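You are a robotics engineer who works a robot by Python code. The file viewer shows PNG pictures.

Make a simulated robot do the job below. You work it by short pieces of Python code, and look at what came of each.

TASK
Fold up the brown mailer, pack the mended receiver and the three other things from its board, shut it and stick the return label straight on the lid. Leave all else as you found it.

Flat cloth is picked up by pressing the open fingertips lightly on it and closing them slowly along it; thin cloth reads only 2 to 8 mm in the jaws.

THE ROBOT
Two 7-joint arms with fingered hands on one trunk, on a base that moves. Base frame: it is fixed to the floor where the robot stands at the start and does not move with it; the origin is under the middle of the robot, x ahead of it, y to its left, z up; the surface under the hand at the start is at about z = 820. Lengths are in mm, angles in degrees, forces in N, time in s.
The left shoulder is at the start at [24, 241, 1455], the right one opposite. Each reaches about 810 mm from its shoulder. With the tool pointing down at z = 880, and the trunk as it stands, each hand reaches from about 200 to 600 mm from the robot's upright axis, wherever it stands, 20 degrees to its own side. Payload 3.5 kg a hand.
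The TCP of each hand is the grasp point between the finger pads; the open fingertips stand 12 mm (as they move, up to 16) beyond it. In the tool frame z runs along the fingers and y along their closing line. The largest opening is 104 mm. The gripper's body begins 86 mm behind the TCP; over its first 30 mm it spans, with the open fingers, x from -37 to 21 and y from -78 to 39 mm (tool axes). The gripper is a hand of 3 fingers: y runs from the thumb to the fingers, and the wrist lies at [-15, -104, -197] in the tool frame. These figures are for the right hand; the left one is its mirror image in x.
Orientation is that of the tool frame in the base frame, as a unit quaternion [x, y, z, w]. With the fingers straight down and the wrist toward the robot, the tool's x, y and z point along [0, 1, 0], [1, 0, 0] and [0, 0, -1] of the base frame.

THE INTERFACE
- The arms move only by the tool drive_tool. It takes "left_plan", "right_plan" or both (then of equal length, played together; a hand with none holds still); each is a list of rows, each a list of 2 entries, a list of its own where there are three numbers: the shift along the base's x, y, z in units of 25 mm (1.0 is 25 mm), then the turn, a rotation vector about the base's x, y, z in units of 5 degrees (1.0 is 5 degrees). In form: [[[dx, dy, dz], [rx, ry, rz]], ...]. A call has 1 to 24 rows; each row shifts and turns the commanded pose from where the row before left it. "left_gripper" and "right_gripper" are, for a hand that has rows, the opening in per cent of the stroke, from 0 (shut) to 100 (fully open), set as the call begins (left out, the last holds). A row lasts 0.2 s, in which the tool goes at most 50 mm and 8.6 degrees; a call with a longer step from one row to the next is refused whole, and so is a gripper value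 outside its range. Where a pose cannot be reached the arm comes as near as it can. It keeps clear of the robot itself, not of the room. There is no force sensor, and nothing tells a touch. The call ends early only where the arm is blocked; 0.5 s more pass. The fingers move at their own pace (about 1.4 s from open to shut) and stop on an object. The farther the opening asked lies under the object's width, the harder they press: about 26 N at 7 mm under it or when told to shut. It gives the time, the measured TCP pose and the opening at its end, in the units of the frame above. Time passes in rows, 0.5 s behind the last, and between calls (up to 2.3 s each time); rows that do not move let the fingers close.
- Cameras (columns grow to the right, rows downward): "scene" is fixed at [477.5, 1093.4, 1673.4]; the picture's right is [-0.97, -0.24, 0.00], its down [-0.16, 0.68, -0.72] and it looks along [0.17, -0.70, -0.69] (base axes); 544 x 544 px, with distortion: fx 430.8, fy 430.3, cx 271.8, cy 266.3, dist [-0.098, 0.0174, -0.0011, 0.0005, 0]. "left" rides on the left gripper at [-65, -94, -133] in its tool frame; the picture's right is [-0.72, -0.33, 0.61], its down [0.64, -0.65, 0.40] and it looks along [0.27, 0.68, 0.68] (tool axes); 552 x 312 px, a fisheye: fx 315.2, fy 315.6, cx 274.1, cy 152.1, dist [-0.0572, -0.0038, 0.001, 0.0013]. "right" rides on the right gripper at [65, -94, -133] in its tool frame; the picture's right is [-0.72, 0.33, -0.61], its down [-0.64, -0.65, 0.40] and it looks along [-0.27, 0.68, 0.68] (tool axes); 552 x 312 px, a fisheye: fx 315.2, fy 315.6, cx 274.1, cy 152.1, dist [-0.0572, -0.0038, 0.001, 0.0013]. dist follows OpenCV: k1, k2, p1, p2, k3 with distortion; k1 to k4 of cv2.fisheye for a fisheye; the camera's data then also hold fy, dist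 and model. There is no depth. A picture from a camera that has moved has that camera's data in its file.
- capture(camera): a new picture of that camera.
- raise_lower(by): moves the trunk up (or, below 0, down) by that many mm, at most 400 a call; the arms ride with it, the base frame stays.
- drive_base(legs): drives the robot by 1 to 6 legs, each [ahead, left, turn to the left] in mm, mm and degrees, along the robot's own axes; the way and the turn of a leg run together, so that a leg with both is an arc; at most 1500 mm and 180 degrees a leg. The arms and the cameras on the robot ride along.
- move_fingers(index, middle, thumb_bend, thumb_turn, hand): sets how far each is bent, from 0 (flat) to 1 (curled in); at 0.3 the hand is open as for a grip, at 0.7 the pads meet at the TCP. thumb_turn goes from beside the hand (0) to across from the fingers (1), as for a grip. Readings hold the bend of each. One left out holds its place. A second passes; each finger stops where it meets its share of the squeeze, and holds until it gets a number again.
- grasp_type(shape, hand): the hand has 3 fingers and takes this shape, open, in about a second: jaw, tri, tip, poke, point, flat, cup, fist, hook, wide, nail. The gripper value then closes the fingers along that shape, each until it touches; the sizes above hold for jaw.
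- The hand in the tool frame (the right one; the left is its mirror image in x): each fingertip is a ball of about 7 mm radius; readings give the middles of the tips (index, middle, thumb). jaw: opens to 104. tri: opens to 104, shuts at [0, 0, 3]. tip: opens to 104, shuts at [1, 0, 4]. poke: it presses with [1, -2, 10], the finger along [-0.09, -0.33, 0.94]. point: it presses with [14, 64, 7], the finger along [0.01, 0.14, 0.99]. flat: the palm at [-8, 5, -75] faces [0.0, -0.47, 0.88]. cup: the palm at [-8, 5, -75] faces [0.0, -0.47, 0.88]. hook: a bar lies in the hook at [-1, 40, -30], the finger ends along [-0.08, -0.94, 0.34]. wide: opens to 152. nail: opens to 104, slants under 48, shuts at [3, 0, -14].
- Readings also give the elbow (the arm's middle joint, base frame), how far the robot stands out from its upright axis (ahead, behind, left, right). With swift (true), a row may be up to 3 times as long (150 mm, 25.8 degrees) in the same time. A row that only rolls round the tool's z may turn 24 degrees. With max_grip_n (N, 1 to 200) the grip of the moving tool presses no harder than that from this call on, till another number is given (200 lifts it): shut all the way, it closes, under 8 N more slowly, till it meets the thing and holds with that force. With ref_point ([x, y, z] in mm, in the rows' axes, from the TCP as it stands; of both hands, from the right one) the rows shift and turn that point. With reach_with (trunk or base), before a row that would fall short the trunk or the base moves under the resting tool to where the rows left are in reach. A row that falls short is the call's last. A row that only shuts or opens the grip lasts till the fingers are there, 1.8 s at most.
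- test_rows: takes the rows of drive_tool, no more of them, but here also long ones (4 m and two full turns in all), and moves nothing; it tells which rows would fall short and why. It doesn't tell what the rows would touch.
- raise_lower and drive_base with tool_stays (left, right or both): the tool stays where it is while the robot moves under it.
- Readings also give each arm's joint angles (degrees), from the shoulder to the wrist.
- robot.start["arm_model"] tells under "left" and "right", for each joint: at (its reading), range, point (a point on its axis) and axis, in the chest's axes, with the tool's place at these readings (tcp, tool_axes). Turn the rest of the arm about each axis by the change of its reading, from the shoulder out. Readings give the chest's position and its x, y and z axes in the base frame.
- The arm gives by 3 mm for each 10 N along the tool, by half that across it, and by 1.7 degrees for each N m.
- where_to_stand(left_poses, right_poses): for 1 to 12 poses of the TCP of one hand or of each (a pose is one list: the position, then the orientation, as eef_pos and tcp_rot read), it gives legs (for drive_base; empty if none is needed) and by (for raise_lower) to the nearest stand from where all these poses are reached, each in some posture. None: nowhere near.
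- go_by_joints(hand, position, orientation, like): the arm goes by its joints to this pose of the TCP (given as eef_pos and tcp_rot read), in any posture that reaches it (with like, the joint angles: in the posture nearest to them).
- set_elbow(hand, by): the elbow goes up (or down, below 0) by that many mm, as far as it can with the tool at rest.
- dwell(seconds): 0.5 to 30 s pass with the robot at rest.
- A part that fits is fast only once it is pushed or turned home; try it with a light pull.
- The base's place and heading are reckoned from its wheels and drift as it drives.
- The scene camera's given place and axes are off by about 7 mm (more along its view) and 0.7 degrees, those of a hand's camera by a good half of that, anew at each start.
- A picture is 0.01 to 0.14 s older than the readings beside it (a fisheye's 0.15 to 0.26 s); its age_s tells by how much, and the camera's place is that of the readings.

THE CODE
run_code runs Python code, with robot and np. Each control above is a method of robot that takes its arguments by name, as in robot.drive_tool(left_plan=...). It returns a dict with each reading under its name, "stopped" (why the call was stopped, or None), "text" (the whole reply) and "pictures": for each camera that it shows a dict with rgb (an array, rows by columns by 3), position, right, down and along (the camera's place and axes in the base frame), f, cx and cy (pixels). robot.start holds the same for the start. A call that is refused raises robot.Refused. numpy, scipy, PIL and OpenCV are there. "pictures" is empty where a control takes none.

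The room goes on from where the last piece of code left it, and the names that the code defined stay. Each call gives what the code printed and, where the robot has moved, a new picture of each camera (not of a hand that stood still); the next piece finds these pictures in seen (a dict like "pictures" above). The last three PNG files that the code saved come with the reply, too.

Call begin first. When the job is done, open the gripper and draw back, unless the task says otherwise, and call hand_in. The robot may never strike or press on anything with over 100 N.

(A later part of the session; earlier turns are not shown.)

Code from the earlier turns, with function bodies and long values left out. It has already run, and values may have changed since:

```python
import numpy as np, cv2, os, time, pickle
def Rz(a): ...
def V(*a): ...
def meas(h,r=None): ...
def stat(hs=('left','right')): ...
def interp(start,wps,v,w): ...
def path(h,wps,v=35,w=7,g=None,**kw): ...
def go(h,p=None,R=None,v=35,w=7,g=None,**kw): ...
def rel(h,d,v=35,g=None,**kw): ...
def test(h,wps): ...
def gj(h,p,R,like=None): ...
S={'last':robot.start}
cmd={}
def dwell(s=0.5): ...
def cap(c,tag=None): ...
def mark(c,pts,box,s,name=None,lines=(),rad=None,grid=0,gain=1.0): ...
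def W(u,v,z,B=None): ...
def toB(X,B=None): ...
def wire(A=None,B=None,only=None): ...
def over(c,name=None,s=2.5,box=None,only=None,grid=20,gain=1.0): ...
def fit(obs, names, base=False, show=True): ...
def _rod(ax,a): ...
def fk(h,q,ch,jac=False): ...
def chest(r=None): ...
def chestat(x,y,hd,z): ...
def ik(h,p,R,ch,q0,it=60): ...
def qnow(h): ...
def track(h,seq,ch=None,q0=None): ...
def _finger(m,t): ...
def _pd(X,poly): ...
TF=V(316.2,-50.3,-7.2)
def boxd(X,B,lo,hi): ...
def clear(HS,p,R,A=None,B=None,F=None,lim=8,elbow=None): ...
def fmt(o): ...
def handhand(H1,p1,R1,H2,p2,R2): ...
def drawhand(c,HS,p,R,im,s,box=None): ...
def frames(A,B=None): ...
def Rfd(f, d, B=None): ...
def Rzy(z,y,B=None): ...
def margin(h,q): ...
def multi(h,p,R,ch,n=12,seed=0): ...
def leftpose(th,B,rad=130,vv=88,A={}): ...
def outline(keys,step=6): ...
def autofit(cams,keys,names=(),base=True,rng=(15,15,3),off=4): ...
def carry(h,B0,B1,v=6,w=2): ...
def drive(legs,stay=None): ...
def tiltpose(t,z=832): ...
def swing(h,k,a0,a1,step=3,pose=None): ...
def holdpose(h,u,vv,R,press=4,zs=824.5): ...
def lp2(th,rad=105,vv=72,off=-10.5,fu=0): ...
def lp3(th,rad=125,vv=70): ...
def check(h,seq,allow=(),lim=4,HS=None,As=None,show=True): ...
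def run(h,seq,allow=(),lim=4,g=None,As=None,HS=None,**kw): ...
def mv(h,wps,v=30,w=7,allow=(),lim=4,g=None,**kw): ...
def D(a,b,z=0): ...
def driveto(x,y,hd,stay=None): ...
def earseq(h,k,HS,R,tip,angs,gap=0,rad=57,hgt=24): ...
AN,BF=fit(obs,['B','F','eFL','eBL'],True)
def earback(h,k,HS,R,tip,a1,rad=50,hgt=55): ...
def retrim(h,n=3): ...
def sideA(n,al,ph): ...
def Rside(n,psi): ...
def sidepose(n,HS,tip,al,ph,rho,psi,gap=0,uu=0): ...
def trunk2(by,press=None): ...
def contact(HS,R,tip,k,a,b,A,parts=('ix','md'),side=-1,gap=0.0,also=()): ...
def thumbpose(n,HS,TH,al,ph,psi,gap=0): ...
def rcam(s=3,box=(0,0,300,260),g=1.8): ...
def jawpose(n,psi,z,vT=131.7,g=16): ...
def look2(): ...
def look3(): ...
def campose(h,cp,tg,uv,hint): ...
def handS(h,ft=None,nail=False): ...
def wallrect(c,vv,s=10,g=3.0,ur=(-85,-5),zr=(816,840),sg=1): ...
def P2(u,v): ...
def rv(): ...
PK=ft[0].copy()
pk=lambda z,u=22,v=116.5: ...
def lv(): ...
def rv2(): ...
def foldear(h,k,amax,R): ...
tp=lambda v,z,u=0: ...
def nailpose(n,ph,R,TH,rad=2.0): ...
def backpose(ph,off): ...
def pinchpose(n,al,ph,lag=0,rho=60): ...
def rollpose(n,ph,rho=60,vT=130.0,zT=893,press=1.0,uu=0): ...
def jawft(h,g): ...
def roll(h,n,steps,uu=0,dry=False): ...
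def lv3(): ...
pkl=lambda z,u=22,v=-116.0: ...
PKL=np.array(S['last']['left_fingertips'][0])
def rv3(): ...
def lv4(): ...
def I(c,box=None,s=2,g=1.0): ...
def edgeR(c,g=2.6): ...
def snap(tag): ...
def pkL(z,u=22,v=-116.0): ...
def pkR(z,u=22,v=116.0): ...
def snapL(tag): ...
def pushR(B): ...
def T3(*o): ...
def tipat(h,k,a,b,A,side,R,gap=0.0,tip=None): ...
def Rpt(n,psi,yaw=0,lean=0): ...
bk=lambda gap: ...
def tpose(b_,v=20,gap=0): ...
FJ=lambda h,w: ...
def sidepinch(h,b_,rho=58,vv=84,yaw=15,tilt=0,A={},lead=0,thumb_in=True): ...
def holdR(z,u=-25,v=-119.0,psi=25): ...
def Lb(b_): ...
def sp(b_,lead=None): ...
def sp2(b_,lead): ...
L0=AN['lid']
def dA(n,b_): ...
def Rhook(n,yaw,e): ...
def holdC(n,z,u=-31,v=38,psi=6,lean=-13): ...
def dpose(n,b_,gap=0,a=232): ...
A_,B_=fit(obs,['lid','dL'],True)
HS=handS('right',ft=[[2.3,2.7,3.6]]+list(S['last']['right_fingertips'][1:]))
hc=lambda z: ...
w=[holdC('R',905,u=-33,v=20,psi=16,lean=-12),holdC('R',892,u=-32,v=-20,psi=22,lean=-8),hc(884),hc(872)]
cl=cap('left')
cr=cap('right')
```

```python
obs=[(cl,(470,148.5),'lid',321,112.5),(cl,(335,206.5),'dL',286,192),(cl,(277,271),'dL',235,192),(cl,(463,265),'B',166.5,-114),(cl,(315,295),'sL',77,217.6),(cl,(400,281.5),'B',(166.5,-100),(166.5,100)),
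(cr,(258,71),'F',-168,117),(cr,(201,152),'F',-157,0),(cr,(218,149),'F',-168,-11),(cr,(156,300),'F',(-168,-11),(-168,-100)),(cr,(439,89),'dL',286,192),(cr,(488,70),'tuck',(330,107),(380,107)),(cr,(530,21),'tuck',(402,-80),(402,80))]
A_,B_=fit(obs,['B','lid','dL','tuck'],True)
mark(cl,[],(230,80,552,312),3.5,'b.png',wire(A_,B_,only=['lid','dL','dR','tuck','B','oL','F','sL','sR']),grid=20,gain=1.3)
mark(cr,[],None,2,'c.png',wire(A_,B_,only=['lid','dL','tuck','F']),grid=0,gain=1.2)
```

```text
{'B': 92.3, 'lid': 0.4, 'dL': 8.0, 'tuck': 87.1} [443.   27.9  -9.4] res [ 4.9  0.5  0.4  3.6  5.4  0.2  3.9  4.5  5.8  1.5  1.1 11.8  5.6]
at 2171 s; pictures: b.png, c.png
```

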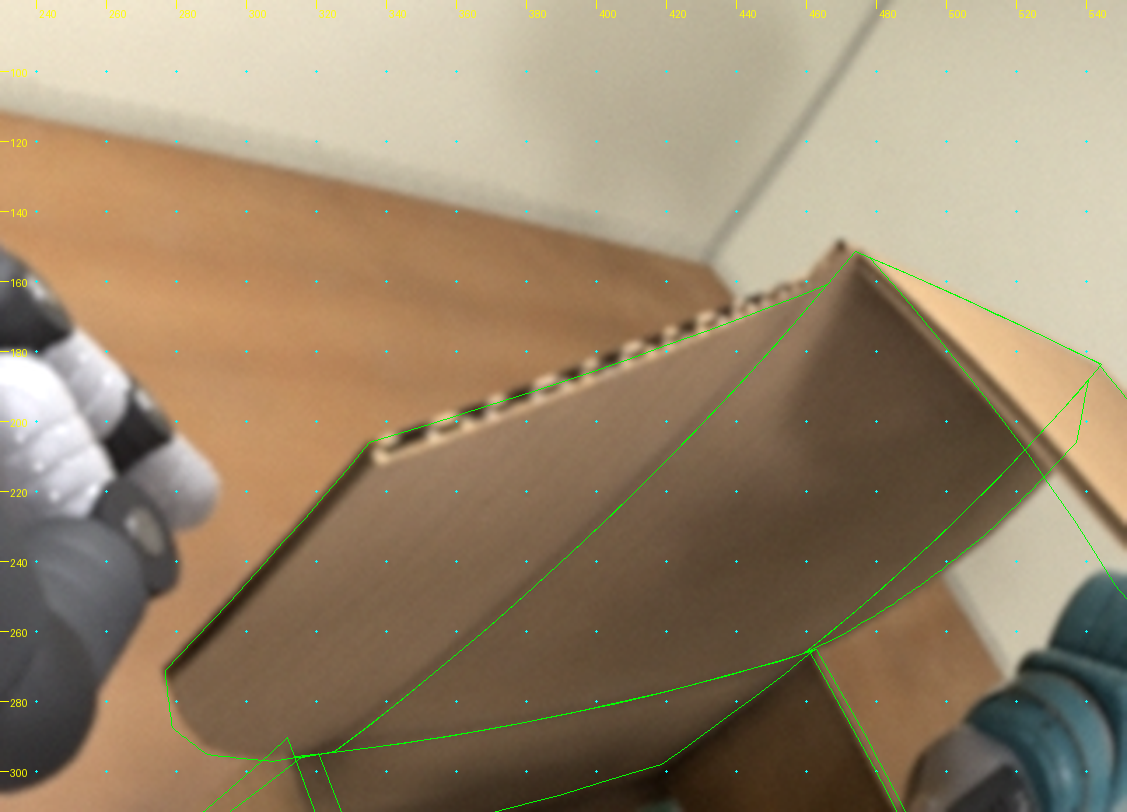

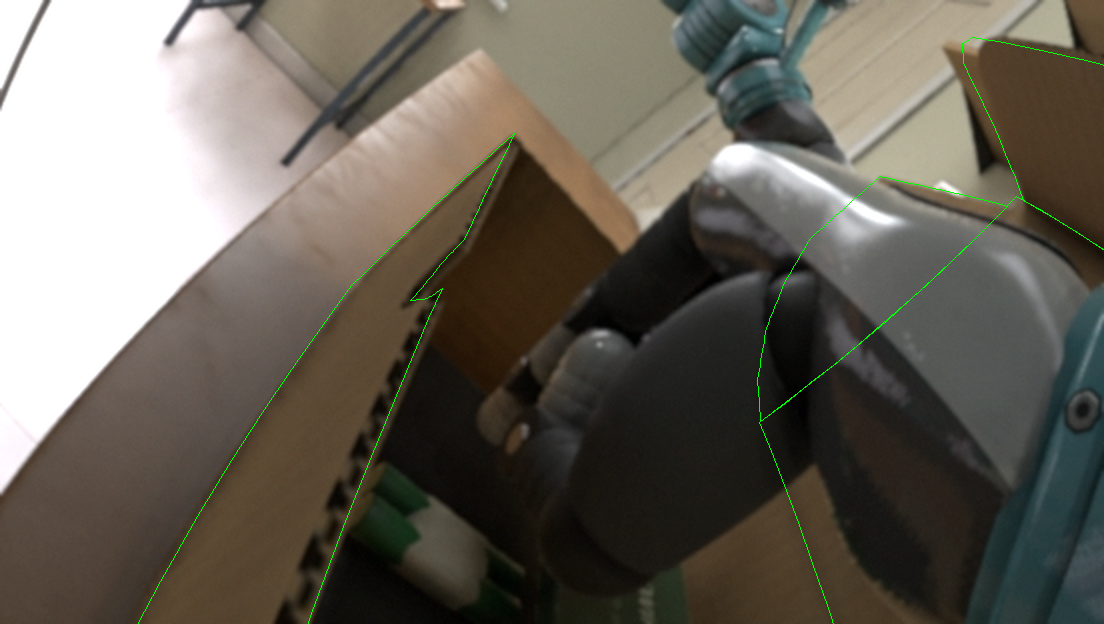

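```python
BF=V(442.8,27.5,-9.4); B0=91.6; L0=0.6
AN.update(B=B0,lid=L0,dL=8,tuck=80)
def dA(n,b_): return {'d'+n:b_,'B':B0,'lid':L0+float(np.interp(b_,[0,8,28,45,70,90],[0,0,6,6,4,1]))}
for z in (864,860,856,853.5):
    go('right',*hc(z),v=3)
print(meas('right')[0]-cmd['right'][0],S['last']['right_fingertips'][0])
go('left',*dpose('L',6,2),v=5)
for bb in ([10,15,20,25,30],[35,40,45,50]):
    path('left',[dpose('L',b) for b in bb],v=4,w=3)
    print(bb[-1],meas('left')[0]-cmd['left'][0],S['last']['left_fingertips'][0],meas('right')[0]-cmd['right'][0],S['last']['right_fingertips'][0])
dwell(0.5)
cl=cap('left'); cr=cap('right'); AN.update(dA('L',50))
over(cl,'b.png',3.5,(230,80,552,312),only=['lid','dL','tuck','B','oL','F','sL','sR'],grid=20,gain=1.3); over(cr,'c.png',2,None,only=['lid','dL','tuck','F'],grid=20,gain=1.5)
```

```text
[ 0.5 -1.2  4.9] [2.6, 1.0, 2.7]
30 [1.2 1.  0. ] [-2.1, -0.2, 2.6] [-0.1 -0.1  5.5] [1.8, -0.2, 2.5]
50 [1.4 1.3 0.6] [-1.5, 0.9, 3.5] [-0.1 -0.3  5.4] [2.0, 1.2, 2.8]
at 2181 s; pictures: scene, right, left, b.png, c.png
```

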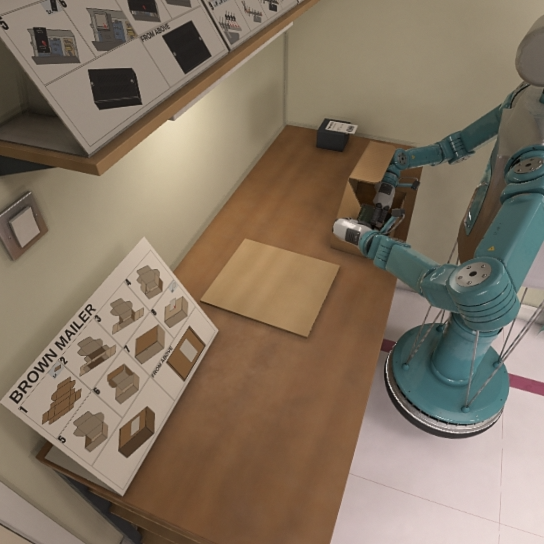

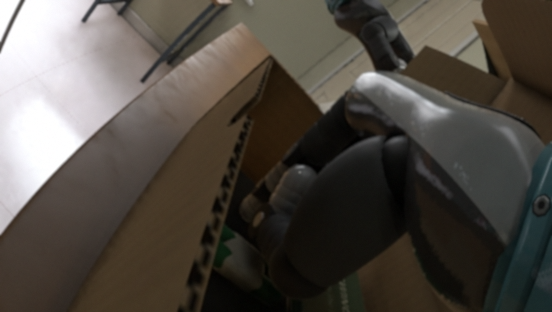

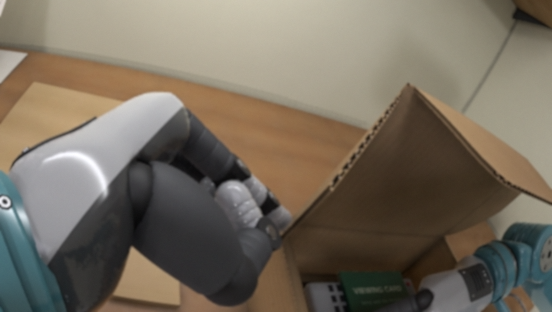

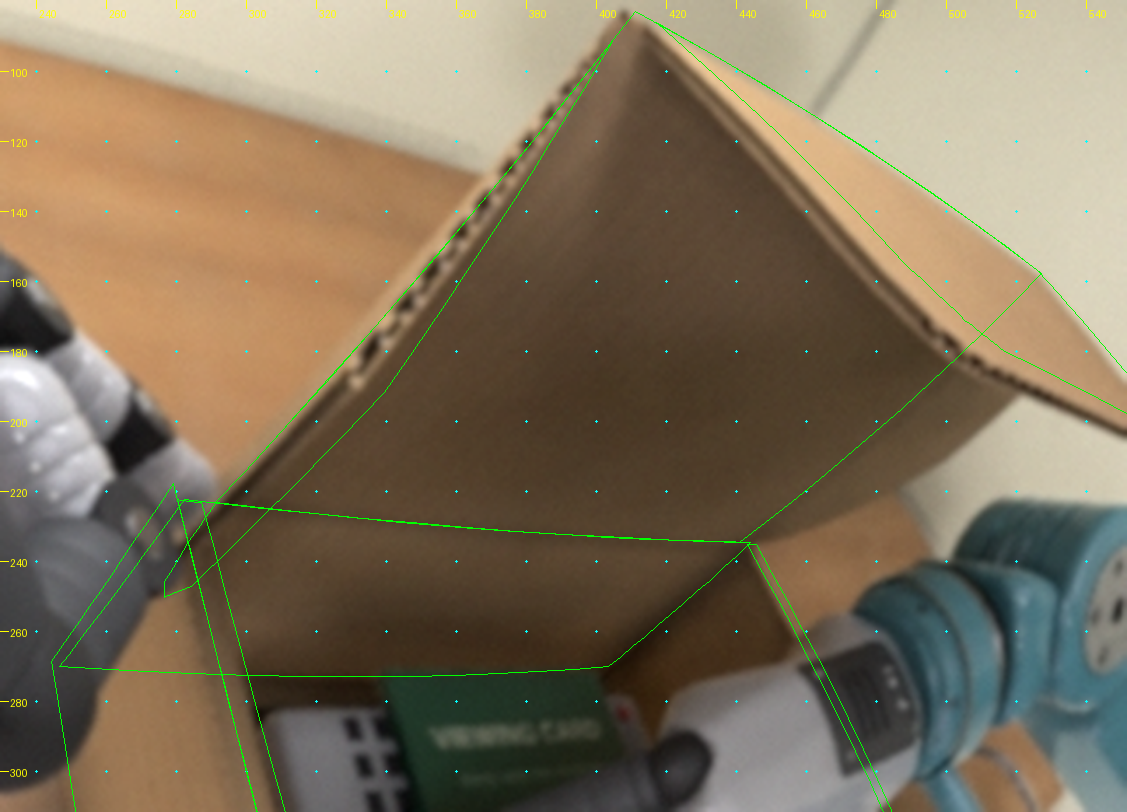

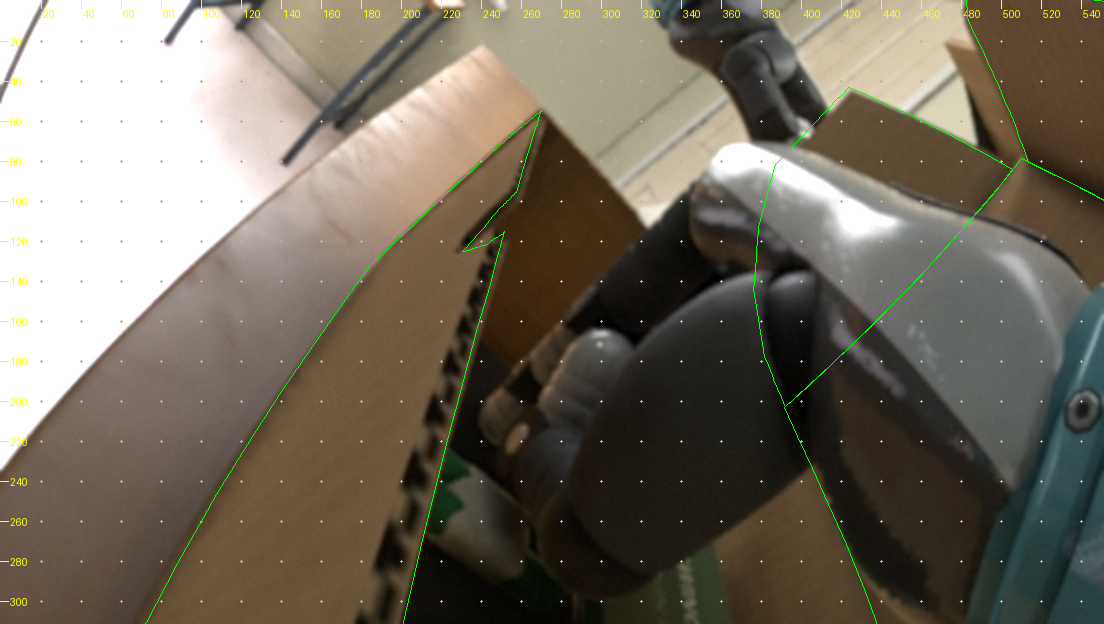

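```python
for bb in ([55,60,65,70],[75,80,85,90,93]):
    path('left',[dpose('L',b) for b in bb],v=4,w=3)
    print(bb[-1],meas('left')[0]-cmd['left'][0],S['last']['left_fingertips'][0],meas('right')[0]-cmd['right'][0],S['last']['right_fingertips'][0])
dwell(0.5); stat()
cl=cap('left'); cr=cap('right'); AN.update(dA('L',93))
over(cl,'b.png',3,(200,20,552,312),only=['lid','dL','tuck','B','oL','F','sL','sR'],grid=20,gain=1.3); over(cr,'c.png',2,None,only=['lid','dL','tuck','F'],grid=20,gain=1.5)
```

```text
70 [0.6 0.4 1.4] [-1.5, 0.9, 3.5] [-0.1 -0.2  5.4] [2.0, 1.2, 2.8]
93 [0.8 1.2 2. ] [-1.5, 0.9, 3.5] [ 1.3 -0.9  3.9] [1.3, 4.0, 3.8]
left p [472.9 147.6 973.4] err [1.1 1.4 2. ] a 0.4 w 0.0 poke q [61, 72, -99, 140, 149, 47, -9] elb [287, 561, 1141]
right p [423.4  71.8 859.8] err [ 1.4 -0.7  4. ] a 0.2 w 0.0 poke q [37, 23, -56, 101, -103, 49, 130] elb [193, -293, 976]
at 2186 s; pictures: scene, left, b.png, c.png
```

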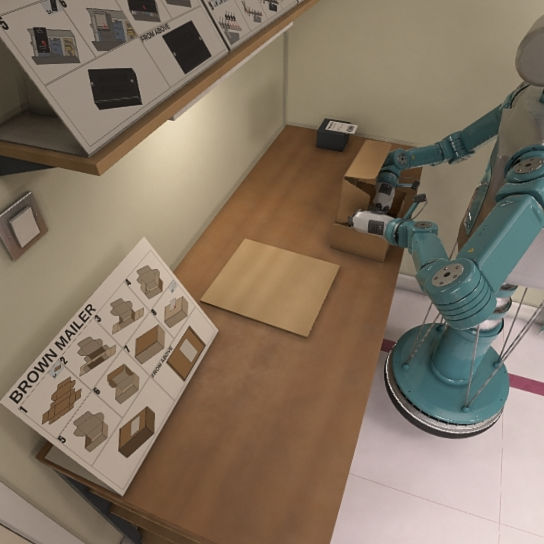

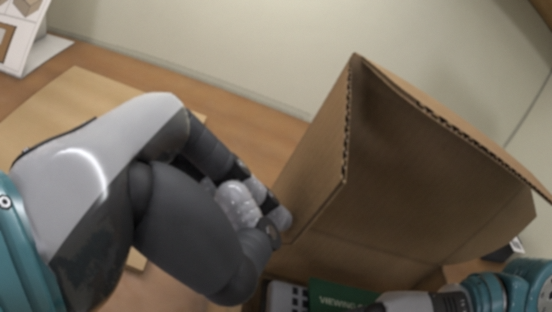

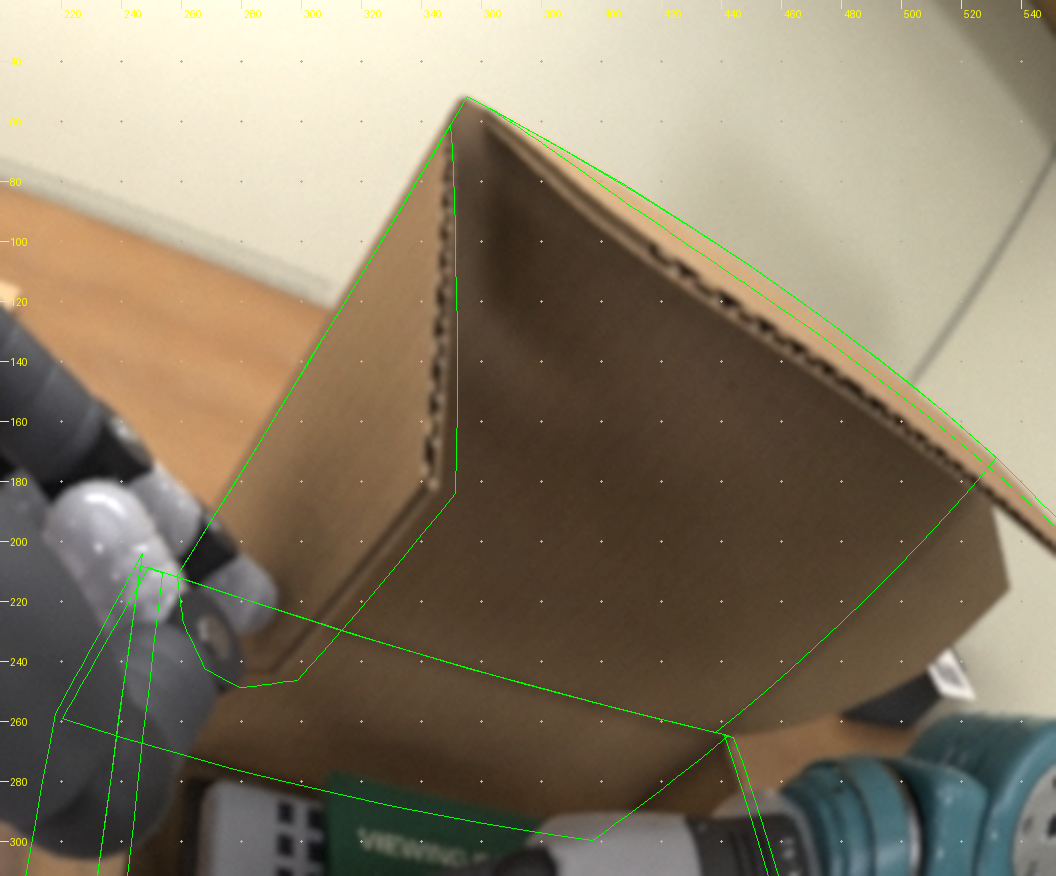

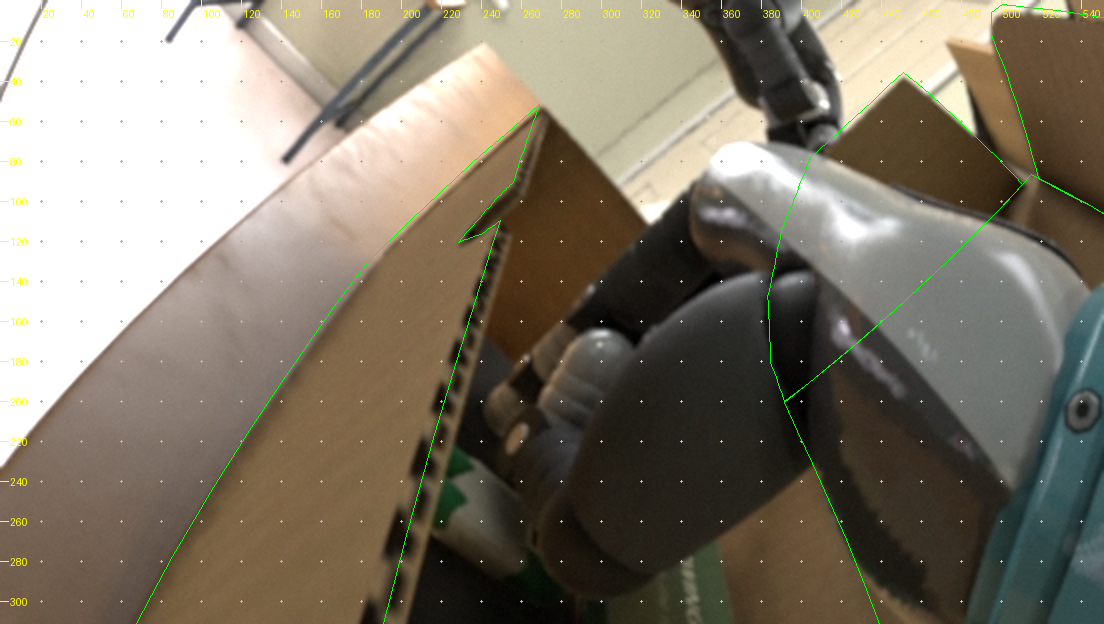

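```python
path('left',[dpose('L',b) for b in (85,75,65,58,52,47)]+[dpose('L',45,6)],v=5,w=3)
AN.update(lid=L0+1,dL=53)
go('right',*hc(866),v=3)
dwell(0.5)
cl=cap('left'); cr=cap('right')
over(cl,'b.png',3,(200,20,552,312),only=['lid','dL','tuck','B','oL','F','sL','sR'],grid=20,gain=1.3); over(cr,'c.png',2,None,only=['lid','dL','tuck','F'],grid=20,gain=1.5)
stat()
hcL=lambda z: holdC('L',z,u=-30,v=-45,psi=25,lean=-4)
bx=W(-480,0,0); print(bx,toB(bx,TF))
ch=chestat(bx[0],bx[1],BF[2],1214)
for nm,h,(p,R) in (('holdL','left',hcL(860)),('hookR0','right',dpose('R',0)),('hookR90','right',dpose('R',90)),('hookL90','left',dpose('L',90))):
    print(nm)
    for q,P in multi(h,p,R,ch,n=14): print('  ',np.round(q).astype(int).tolist(),'%.0f'%margin(h,q),toB(P[3],TF))
```

```text
left p [505.3 190.  969.9] err [ 1.7 -1.   0.3] a 0.4 w 0.0 poke q [58, 81, -86, 124, 123, 10, 18] elb [255, 581, 1166]
right p [423.4  72.5 867.3] err [ 1.4 -0.  -1. ] a 0.4 w 0.0 poke q [38, 23, -56, 102, -104, 50, 132] elb [192, -290, 975]
[-30.8 105.9   0. ] [-363.8  111.5    0. ]
holdL
   [67, 28, -89, 87, -60, 28, 110] 51 [ -42.7  457.1 1075.4]
   [34, 11, -35, 87, 76, -66, -63] 34 [-129.4  385.4  958. ]
   [70, 28, -94, 87, 127, -26, -74] 37 [ -35.9  456.6 1088.1]
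   [25, -21, 3, 87, 42, -97, -82] 2 [-176.7  240.3  953.3]
hookR0
   [51, 59, -60, 97, 109, -16, 29] 47 [-184.4 -381.5 1095.3]
   [27, 4, 18, 97, 57, -78, 20] 27 [-179.  -167.3  940.7]
   [28, 43, -22, 97, 85, -39, 35] 47 [-205.2 -332.  1010.2]
   [77, 62, -97, 97, 4, 7, 146] 26 [-160.6 -389.  1154.7]
   [72, 62, -90, 97, 161, -7, -14] 3 [-165.1 -389.1 1144.6]
   [101, -21, 130, 97, -34, -99, -62] 2 [ -16.1  -55.3 1219. ]
   [26, 37, -15, 97, -99, 45, -146] 26 [-206.6 -312.4  991.8]
hookR90
   [10, 39, -23, 127, 21, -41, 94] 17 [-273.9 -314.7  973.4]
   [3, -6, 7, 127, 34, -66, 39] 17 [-293.5 -103.1  910.6]
   [37, 60, -60, 127, -4, -36, 140] 17 [-216.7 -382.9 1070.8]
   [67, 63, -95, 127, 162, 39, -15] 2 [-177.8 -392.  1131. ]
   [12, 43, -27, 127, -162, 39, -81] 2 [-267.6 -327.6  984.9]
hookL90
   [10, 39, -23, 127, 21, -40, 93] 17 [-240.2  529.2  973.3]
   [4, -6, 7, 127, 34, -65, 39] 17 [-275.9  320.1  910.7]
   [37, 60, -60, 127, -4, -36, 140] 17 [-178.3  592.4 1070.2]
   [67, 63, -95, 127, 162, 39, -15] 2 [-139.2  598.6 1130.2]
   [12, 42, -27, 127, -162, 39, -81] 2 [-233.1  541.4  984.7]
at 2192 s; pictures: scene, right, left, b.png, c.png
```

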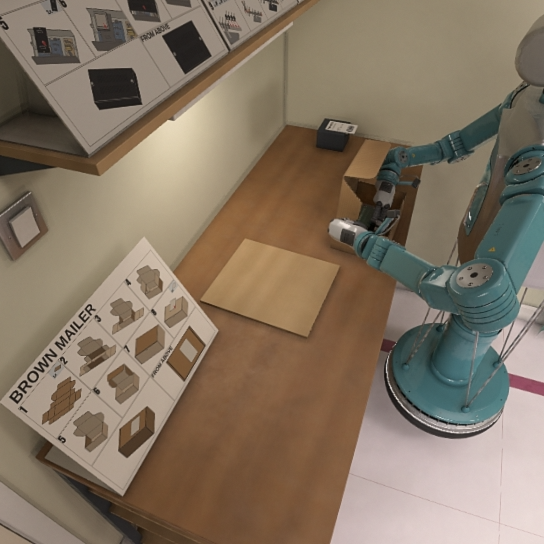

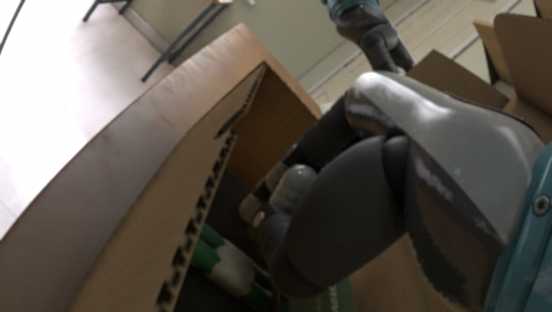

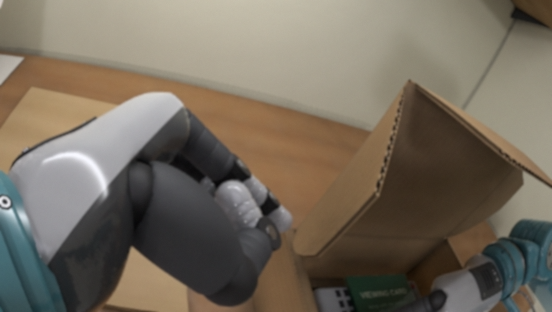

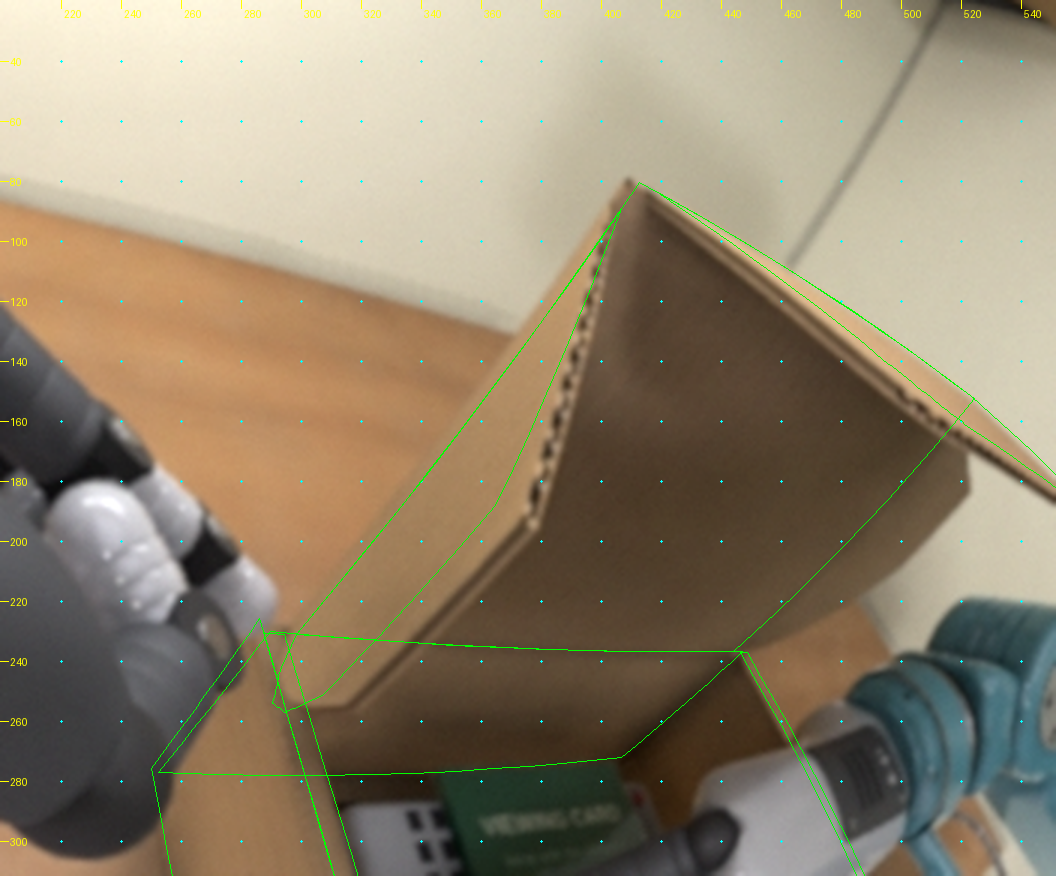

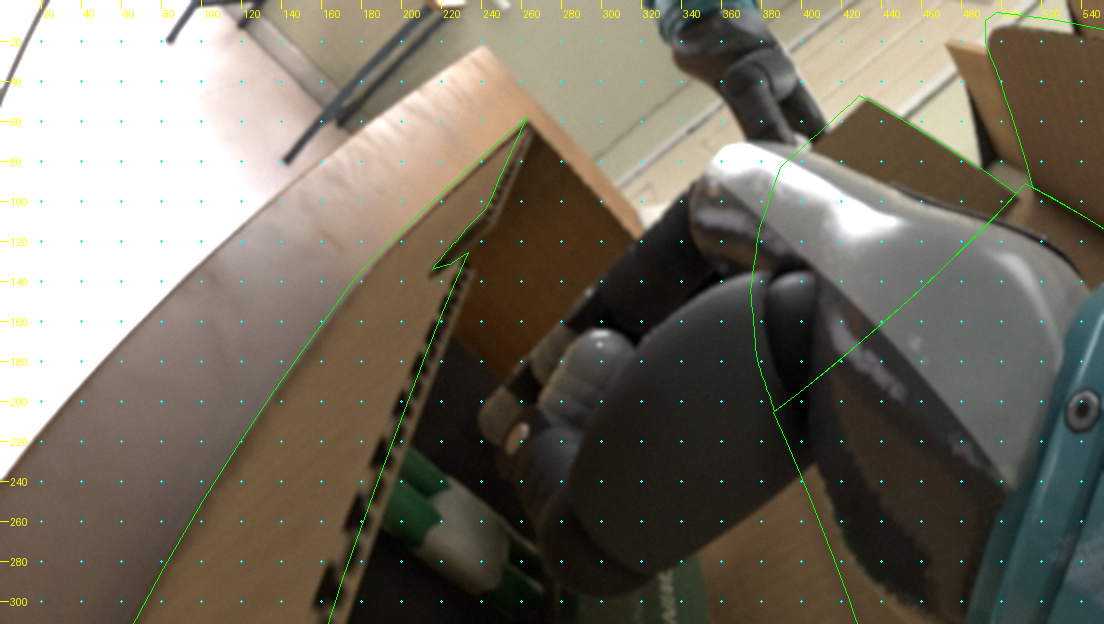

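```python
AN.update(dL=58,lid=L0+0.7)
mv('left',[(cmd['left'][0]+D(5,50,10),None),(cmd['left'][0]+D(-10,90,60),None)],v=15,lim=2)
w=[hc(884),holdC('R',895,u=-32,v=-15,psi=23,lean=-8),holdC('R',935,u=-35,v=40,psi=25,lean=-10),holdC('R',975,u=-45,v=130,psi=30,lean=-8),holdC('R',1040,u=-50,v=230,psi=35,lean=0)]
mv('right',w,v=15,w=4,lim=3,allow=['recv'])
stat()
b=np.array(S['last']['robot x, y, heading']); d=Rz(-b[2])@(bx-V(b[0],b[1],0)); print(d)
drive([[float(d[0]),float(d[1]),0.]])
stat()
```

```text
left ik 0 margin 21 hands (130, 'ix3', 'md1') | 
right ik 0 margin 23 hands (210, 'md1', 'ix3') | wrist/tuck:4 ix3/recv:12
left p [ 509.   281.5 1029.4] err [ 0.6  0.  -0.2] a 0.3 w 0.0 poke q [56, 97, -77, 122, 12, 14, 136] elb [198, 604, 1223]
right p [ 357.9 -196.6 1041.6] err [ 0.4 -0.8  0.2] a 0.4 w 0.0 poke q [26, 68, -19, 112, -43, 68, 109] elb [67, -451, 1104]
[-70.1  16.4   0. ]
base [-28.1, 109.9, -10.7] None []
left p [ 443.2  311.9 1031.2] err [0. 0. 0.] a 0.0 w 0.0 poke q [56, 97, -77, 122, 12, 14, 136] elb [133, 631, 1226]
right p [ 291.1 -168.2 1042. ] err [0. 0. 0.] a 0.0 w 0.0 poke q [26, 68, -19, 112, -43, 68, 109] elb [2, -422, 1105]
at 2201 s; pictures: scene, right, left
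```

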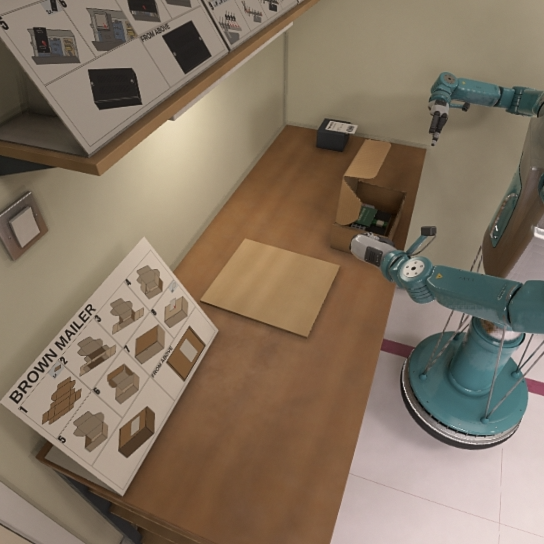

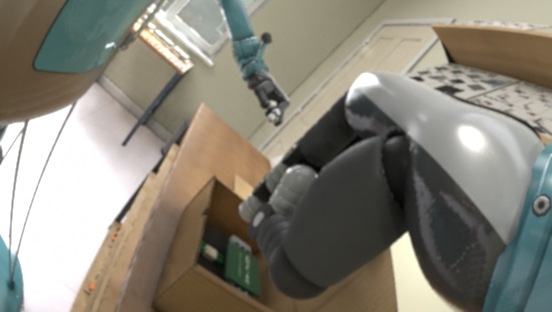

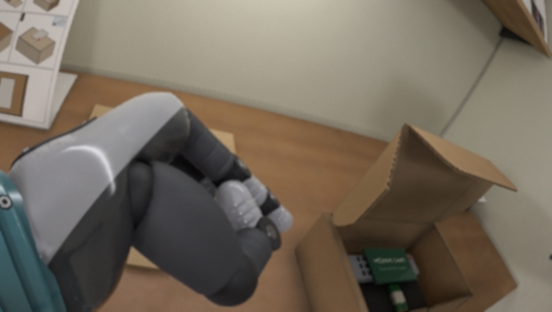

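```python
cl=cap('left'); cr=cap('right')
over(cl,'b.png',4,(280,100,552,312),only=['lid','dL','dR','tuck','B','oL','F','sL','sR'],grid=20,gain=1.3); over(cr,'c.png',5,(140,160,300,312),only=['oL','oR','F','sL','sR'],grid=20,gain=1.5)
ch=chest(); HS=handS('right')
def jsim(h,q0,q1,n=24):
    HS=handS(h); worst={}; ch=chest(); eb=999; P_=[]
    for s in np.linspace(0,1,n):
        q=q0+(q1-q0)*s; p,R,P=fk(h,q,ch); P_.append(toB(p))
        for k,d in clear(HS,p,R,lim=60,elbow=P[3]).items(): worst[k]=min(worst.get(k,999),d)
        eb=min(eb,toB(P[3],TF)[1])
    P_=np.array(P_); print('tcp range',P_.min(0),P_.max(0),'elbow b min %.0f'%eb,fmt(worst))
pR=W(-40,-250,1030); RR0=Rhook('R',5,25)
q1,e,P=ik('right',pR,RR0,ch,V(10,50,-10,115,80,-40,40)); print(np.round(q1),e,toB(P[3],TF))
jsim('right',qnow('right'),q1)
```

```text
[ -3.  59.   8. 120.  99. -40.  35.] 0.0017830103214191361 [-329.6 -389.2 1055.8]
tcp range [-116.1 -301.1 1030. ] [  51.8 -194.7 1191.8] elbow b min -409 arm/rwall:46
at 2201 s; pictures: b.png, c.png
```

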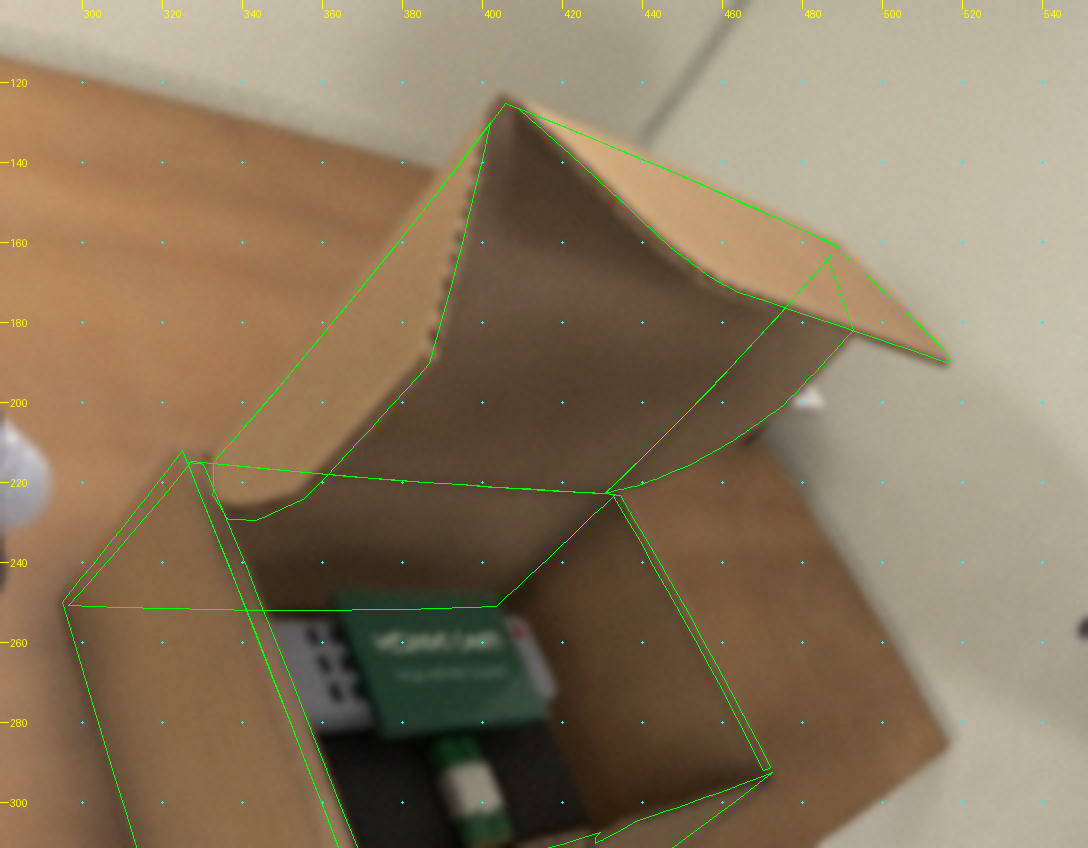

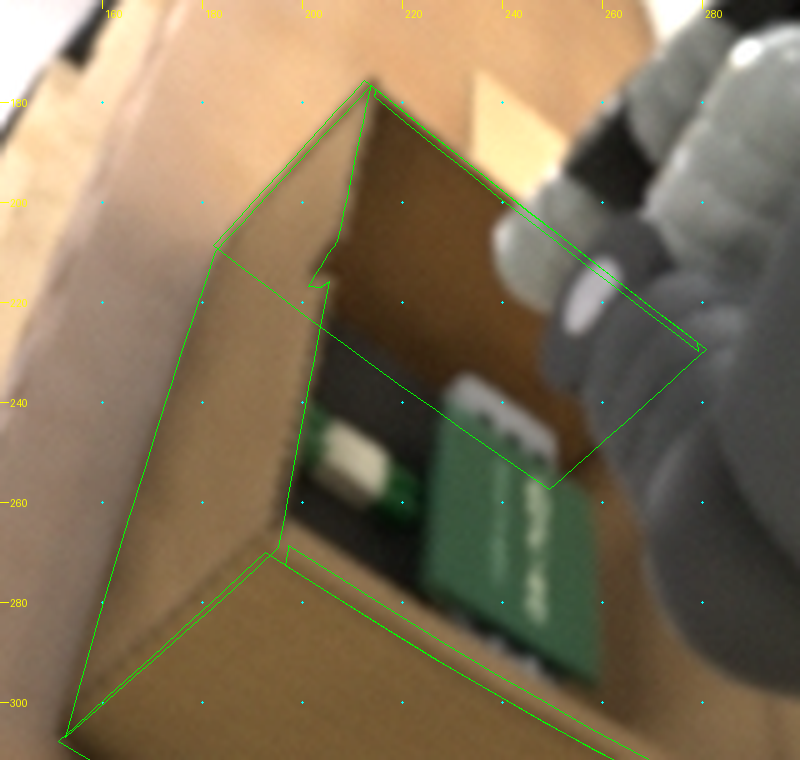

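```python
gj('right',pR,RR0,like=q1); stat('right')
HS=handS('left')
for psi in (22,25):
  for lean in (-4,-10,-15):
    for v in (-45,-55):
        p,R=holdC('L',860,u=-32,v=v,psi=psi,lean=lean)
        print(psi,lean,v,fmt(clear(HS,p,R,A=dict(AN,lid=L0+7),lim=20)))
```

```text
right p [ 361.8 -213.1 1030. ] err [0. 0. 0.] a 0.0 w 0.0 poke q [-4, 61, 7, 120, 100, -38, 35] elb [-58, -399, 1065]
22 -4 -45 wrist/dL:-28 ix3/recv:-3 wrist/tuck:2 ix3/remote:13 ix2/recv:15 ix2/remote:16 md2/remote:17 cam/F:17 md3/remote:18
22 -4 -55 wrist/dL:-19 ix3/recv:-3 wrist/tuck:-1 ix3/remote:13 ix2/recv:15 ix2/remote:15 md2/remote:17 cam/F:17 md3/remote:18
22 -10 -45 wrist/dL:-18 ix3/recv:-3 wrist/tuck:5 ix3/remote:13 ix2/recv:15 cam/F:17 ix2/remote:17 th1/F:18 th2/batt:19
22 -10 -55 wrist/dL:-11 ix3/recv:-3 wrist/tuck:2 ix3/remote:13 ix2/recv:15 cam/F:17 ix2/remote:17 th1/F:18 md2/remote:20
22 -15 -45 wrist/dL:-7 ix3/recv:-3 wrist/tuck:10 th1/F:12 ix3/remote:13 ix2/recv:14 cam/F:17 th2/batt:18 ix1/F:18
22 -15 -55 ix3/recv:-3 wrist/dL:-1 wrist/tuck:7 th1/F:12 ix3/remote:13 ix2/recv:14 cam/F:17 ix1/F:18 ix2/remote:19
25 -4 -45 wrist/dL:-33 ix3/recv:-3 cam/F:10 wrist/tuck:13 ix3/remote:13 cam/sL:14 cam/iL:15 cam/oL:15 ix2/recv:15
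25 -4 -55 wrist/dL:-25 ix3/recv:-3 wrist/tuck:10 cam/F:10 ix3/remote:13 ix2/recv:15 ix2/remote:15 md2/remote:17 md3/remote:17
25 -10 -45 wrist/dL:-22 ix3/recv:-3 cam/F:10 ix3/remote:13 cam/oL:15 ix2/recv:15 cam/sL:15 cam/iL:15 wrist/tuck:16
25 -10 -55 wrist/dL:-16 ix3/recv:-3 cam/F:10 wrist/tuck:12 ix3/remote:13 ix2/recv:15 th1/F:17 ix2/remote:17 th1/batt:17
25 -15 -45 wrist/dL:-12 ix3/recv:-3 cam/F:10 th1/F:11 ix3/remote:13 ix2/recv:14 th2/batt:16 cam/sL:16 cam/oL:16
25 -15 -55 wrist/dL:-7 ix3/recv:-3 cam/F:10 th1/F:11 ix3/remote:13 ix2/recv:14 th1/batt:16 wrist/tuck:16 th2/batt:17
at 2205 s; pictures: scene, right
```

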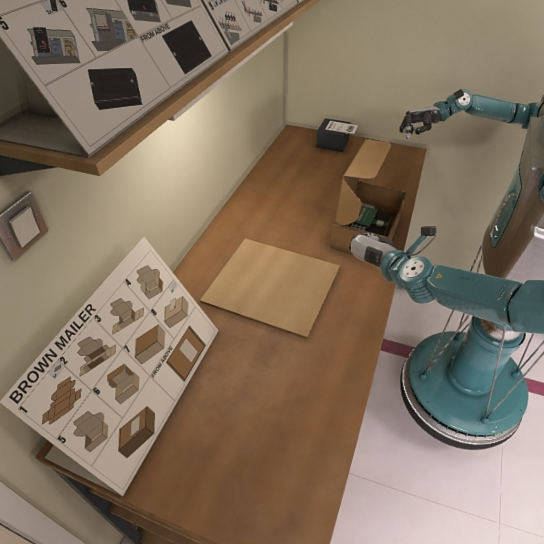

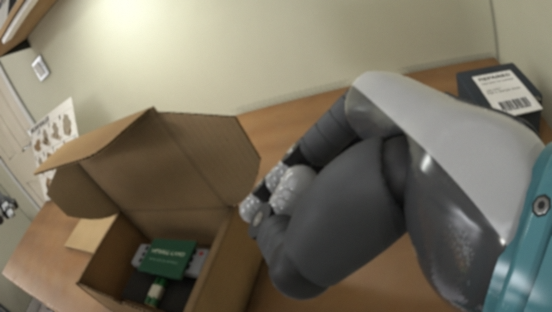

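```python
res=[]
Ft=frames(dict(AN,lid=L0+7))
for psi in (21,25):
 for yaw in (0,8,16,24):
  for lean in (0,-5,-10,-15):
    for u,v in ((-30,-50),(-27,-60)):
        R=Rpt('L',psi,yaw,lean); p=W(u,v,860)-R@PKL
        c={k:d for k,d in clear(HS,p,R,F=Ft,lim=25).items() if k[1] not in('recv','remote')}
        dn=R.T@V(0,0,-1)
        res.append((min(c.values()),psi,yaw,lean,u,v,np.degrees(np.arctan2(-dn[1],dn[2])).round(0),fmt(c)))
for r_ in sorted(res,reverse=True)[:8]: print(r_)
```

```text
(np.float64(11.092868492087332), 25, 16, -5, -27, -60, np.float64(25.0), 'th1/F:11 th2/F:15 wrist/dL:16 th1/batt:19 th2/batt:20 palm/F:22 wrist/tuck:22 wrist/F:23 wrist/sL:24')
(np.float64(10.464362066430535), 21, 8, -15, -27, -60, np.float64(21.0), 'th1/F:10 wrist/tuck:12 th2/F:17 wrist/dL:21 th1/batt:21 th2/batt:22 ix1/F:23 palm/F:23')
(np.float64(9.276729777211202), 21, 16, -5, -27, -60, np.float64(21.0), 'wrist/tuck:9 th1/F:12 th2/F:15 wrist/dL:19 th1/batt:23 th2/batt:24')
(np.float64(9.087650088754767), 25, 8, -15, -27, -60, np.float64(25.0), 'th1/F:9 wrist/dL:15 th1/batt:16 th2/batt:18 palm/F:18 th2/F:18 cam/F:21 wrist/F:22 ix1/F:22')
(np.float64(8.35562214536975), 21, 16, -5, -30, -50, np.float64(21.0), 'th1/F:8 th2/F:12 wrist/tuck:13 wrist/dL:15 th2/batt:22 th3/F:23 th3/batt:23 th1/batt:24')
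(np.float64(7.674991229790084), 21, 24, 0, -27, -60, np.float64(21.0), 'th1/F:8 th2/F:10 wrist/tuck:16 th3/F:24')
(np.float64(7.538692180433564), 21, 16, -10, -27, -60, np.float64(21.0), 'th1/F:8 th2/F:11 wrist/tuck:17 th1/batt:23 th3/F:23 th2/batt:24 palm/F:24')
(np.float64(6.935402187572464), 25, 16, -10, -27, -60, np.float64(25.0), 'th1/F:7 th2/F:12 palm/F:18 th1/batt:19 th2/batt:19 wrist/F:20 th3/F:23 wrist/sL:24 th3/batt:25')
at 2205 s; pictures: none, as the robot has not moved
```

```python
def hL(u,v,z,psi=24,yaw=15,lean=-5):
    R=Rpt('L',psi,yaw,lean); return (W(u,v,z)-R@PKL,R)
w=[hL(-70,200,1020,45,35,-5),hL(-65,110,985,32,25,-8),hL(-45,20,940,26,20,-8),hL(-31,-40,895,24,16,-5),hL(-28,-55,872)]
seq=interp(cmd['left'],w,15,5)
o=track('left',seq); print([np.round(x[0]).astype(int).tolist() for x in o[::6]])
print(test('left',w))
check('left',seq)
```

```text
[[58, 97, -79, 122, 15, 14, 128], [70, 95, -91, 126, 31, 15, 82], [72, 93, -94, 129, 37, 17, 46], [71, 87, -91, 132, 28, 10, 34], [93, 68, -112, 131, 17, -6, 48], [88, 48, -108, 121, 21, -15, 46], [85, 34, -110, 106, 27, -10, 43]]
every row is in reach
left fingertips at the last pose, as now bent (base frame): [[407.0, -22.0, 871.0], [411.0, 2.0, 915.0], [397.0, -2.0, 909.0]]
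left ik 0 margin 12 hands (184, 'ix1', 'ix3') | ix3/recv:9 ix3/remote:10
at 2205 s; pictures: scene
```

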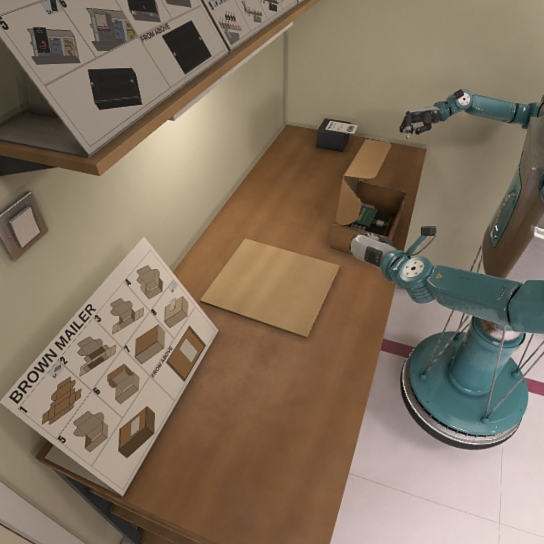

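```python
mv('left',w[:2],v=18,w=5); stat('left')
mv('left',w[2:],v=10,w=3); dwell(0.5); stat('left')
cl=cap('left'); cr=cap('right')
over(cr,'c.png',3.2,(0,70,320,312),only=['lid','dL','dR','tuck','B','oR','F','sL','sR'],grid=20,gain=1.4); over(cl,'b.png',2,None,only=['F','oR','sR','dR','lid'],grid=20,gain=1.6)
```

```text
left ik 0 margin 12 hands (339, 'md1', 'ix3') | 
left p [398.5 149.6 987.8] err [-0.  -0.1  0.6] a 0.2 w 0.0 poke q [92, 71, -110, 132, 27, -4, 37] elb [252, 583, 1189]
left ik 0 margin 13 hands (184, 'ix1', 'ix3') | ix3/recv:9 ix3/remote:10 th1/F:12
left p [408.2 -19.  873.1] err [-0.5  0.8 -1.3] a 0.2 w 0.0 poke q [80, 30, -108, 100, 30, -8, 37] elb [359, 406, 1122]
at 2216 s; pictures: scene, left, c.png, b.png
```

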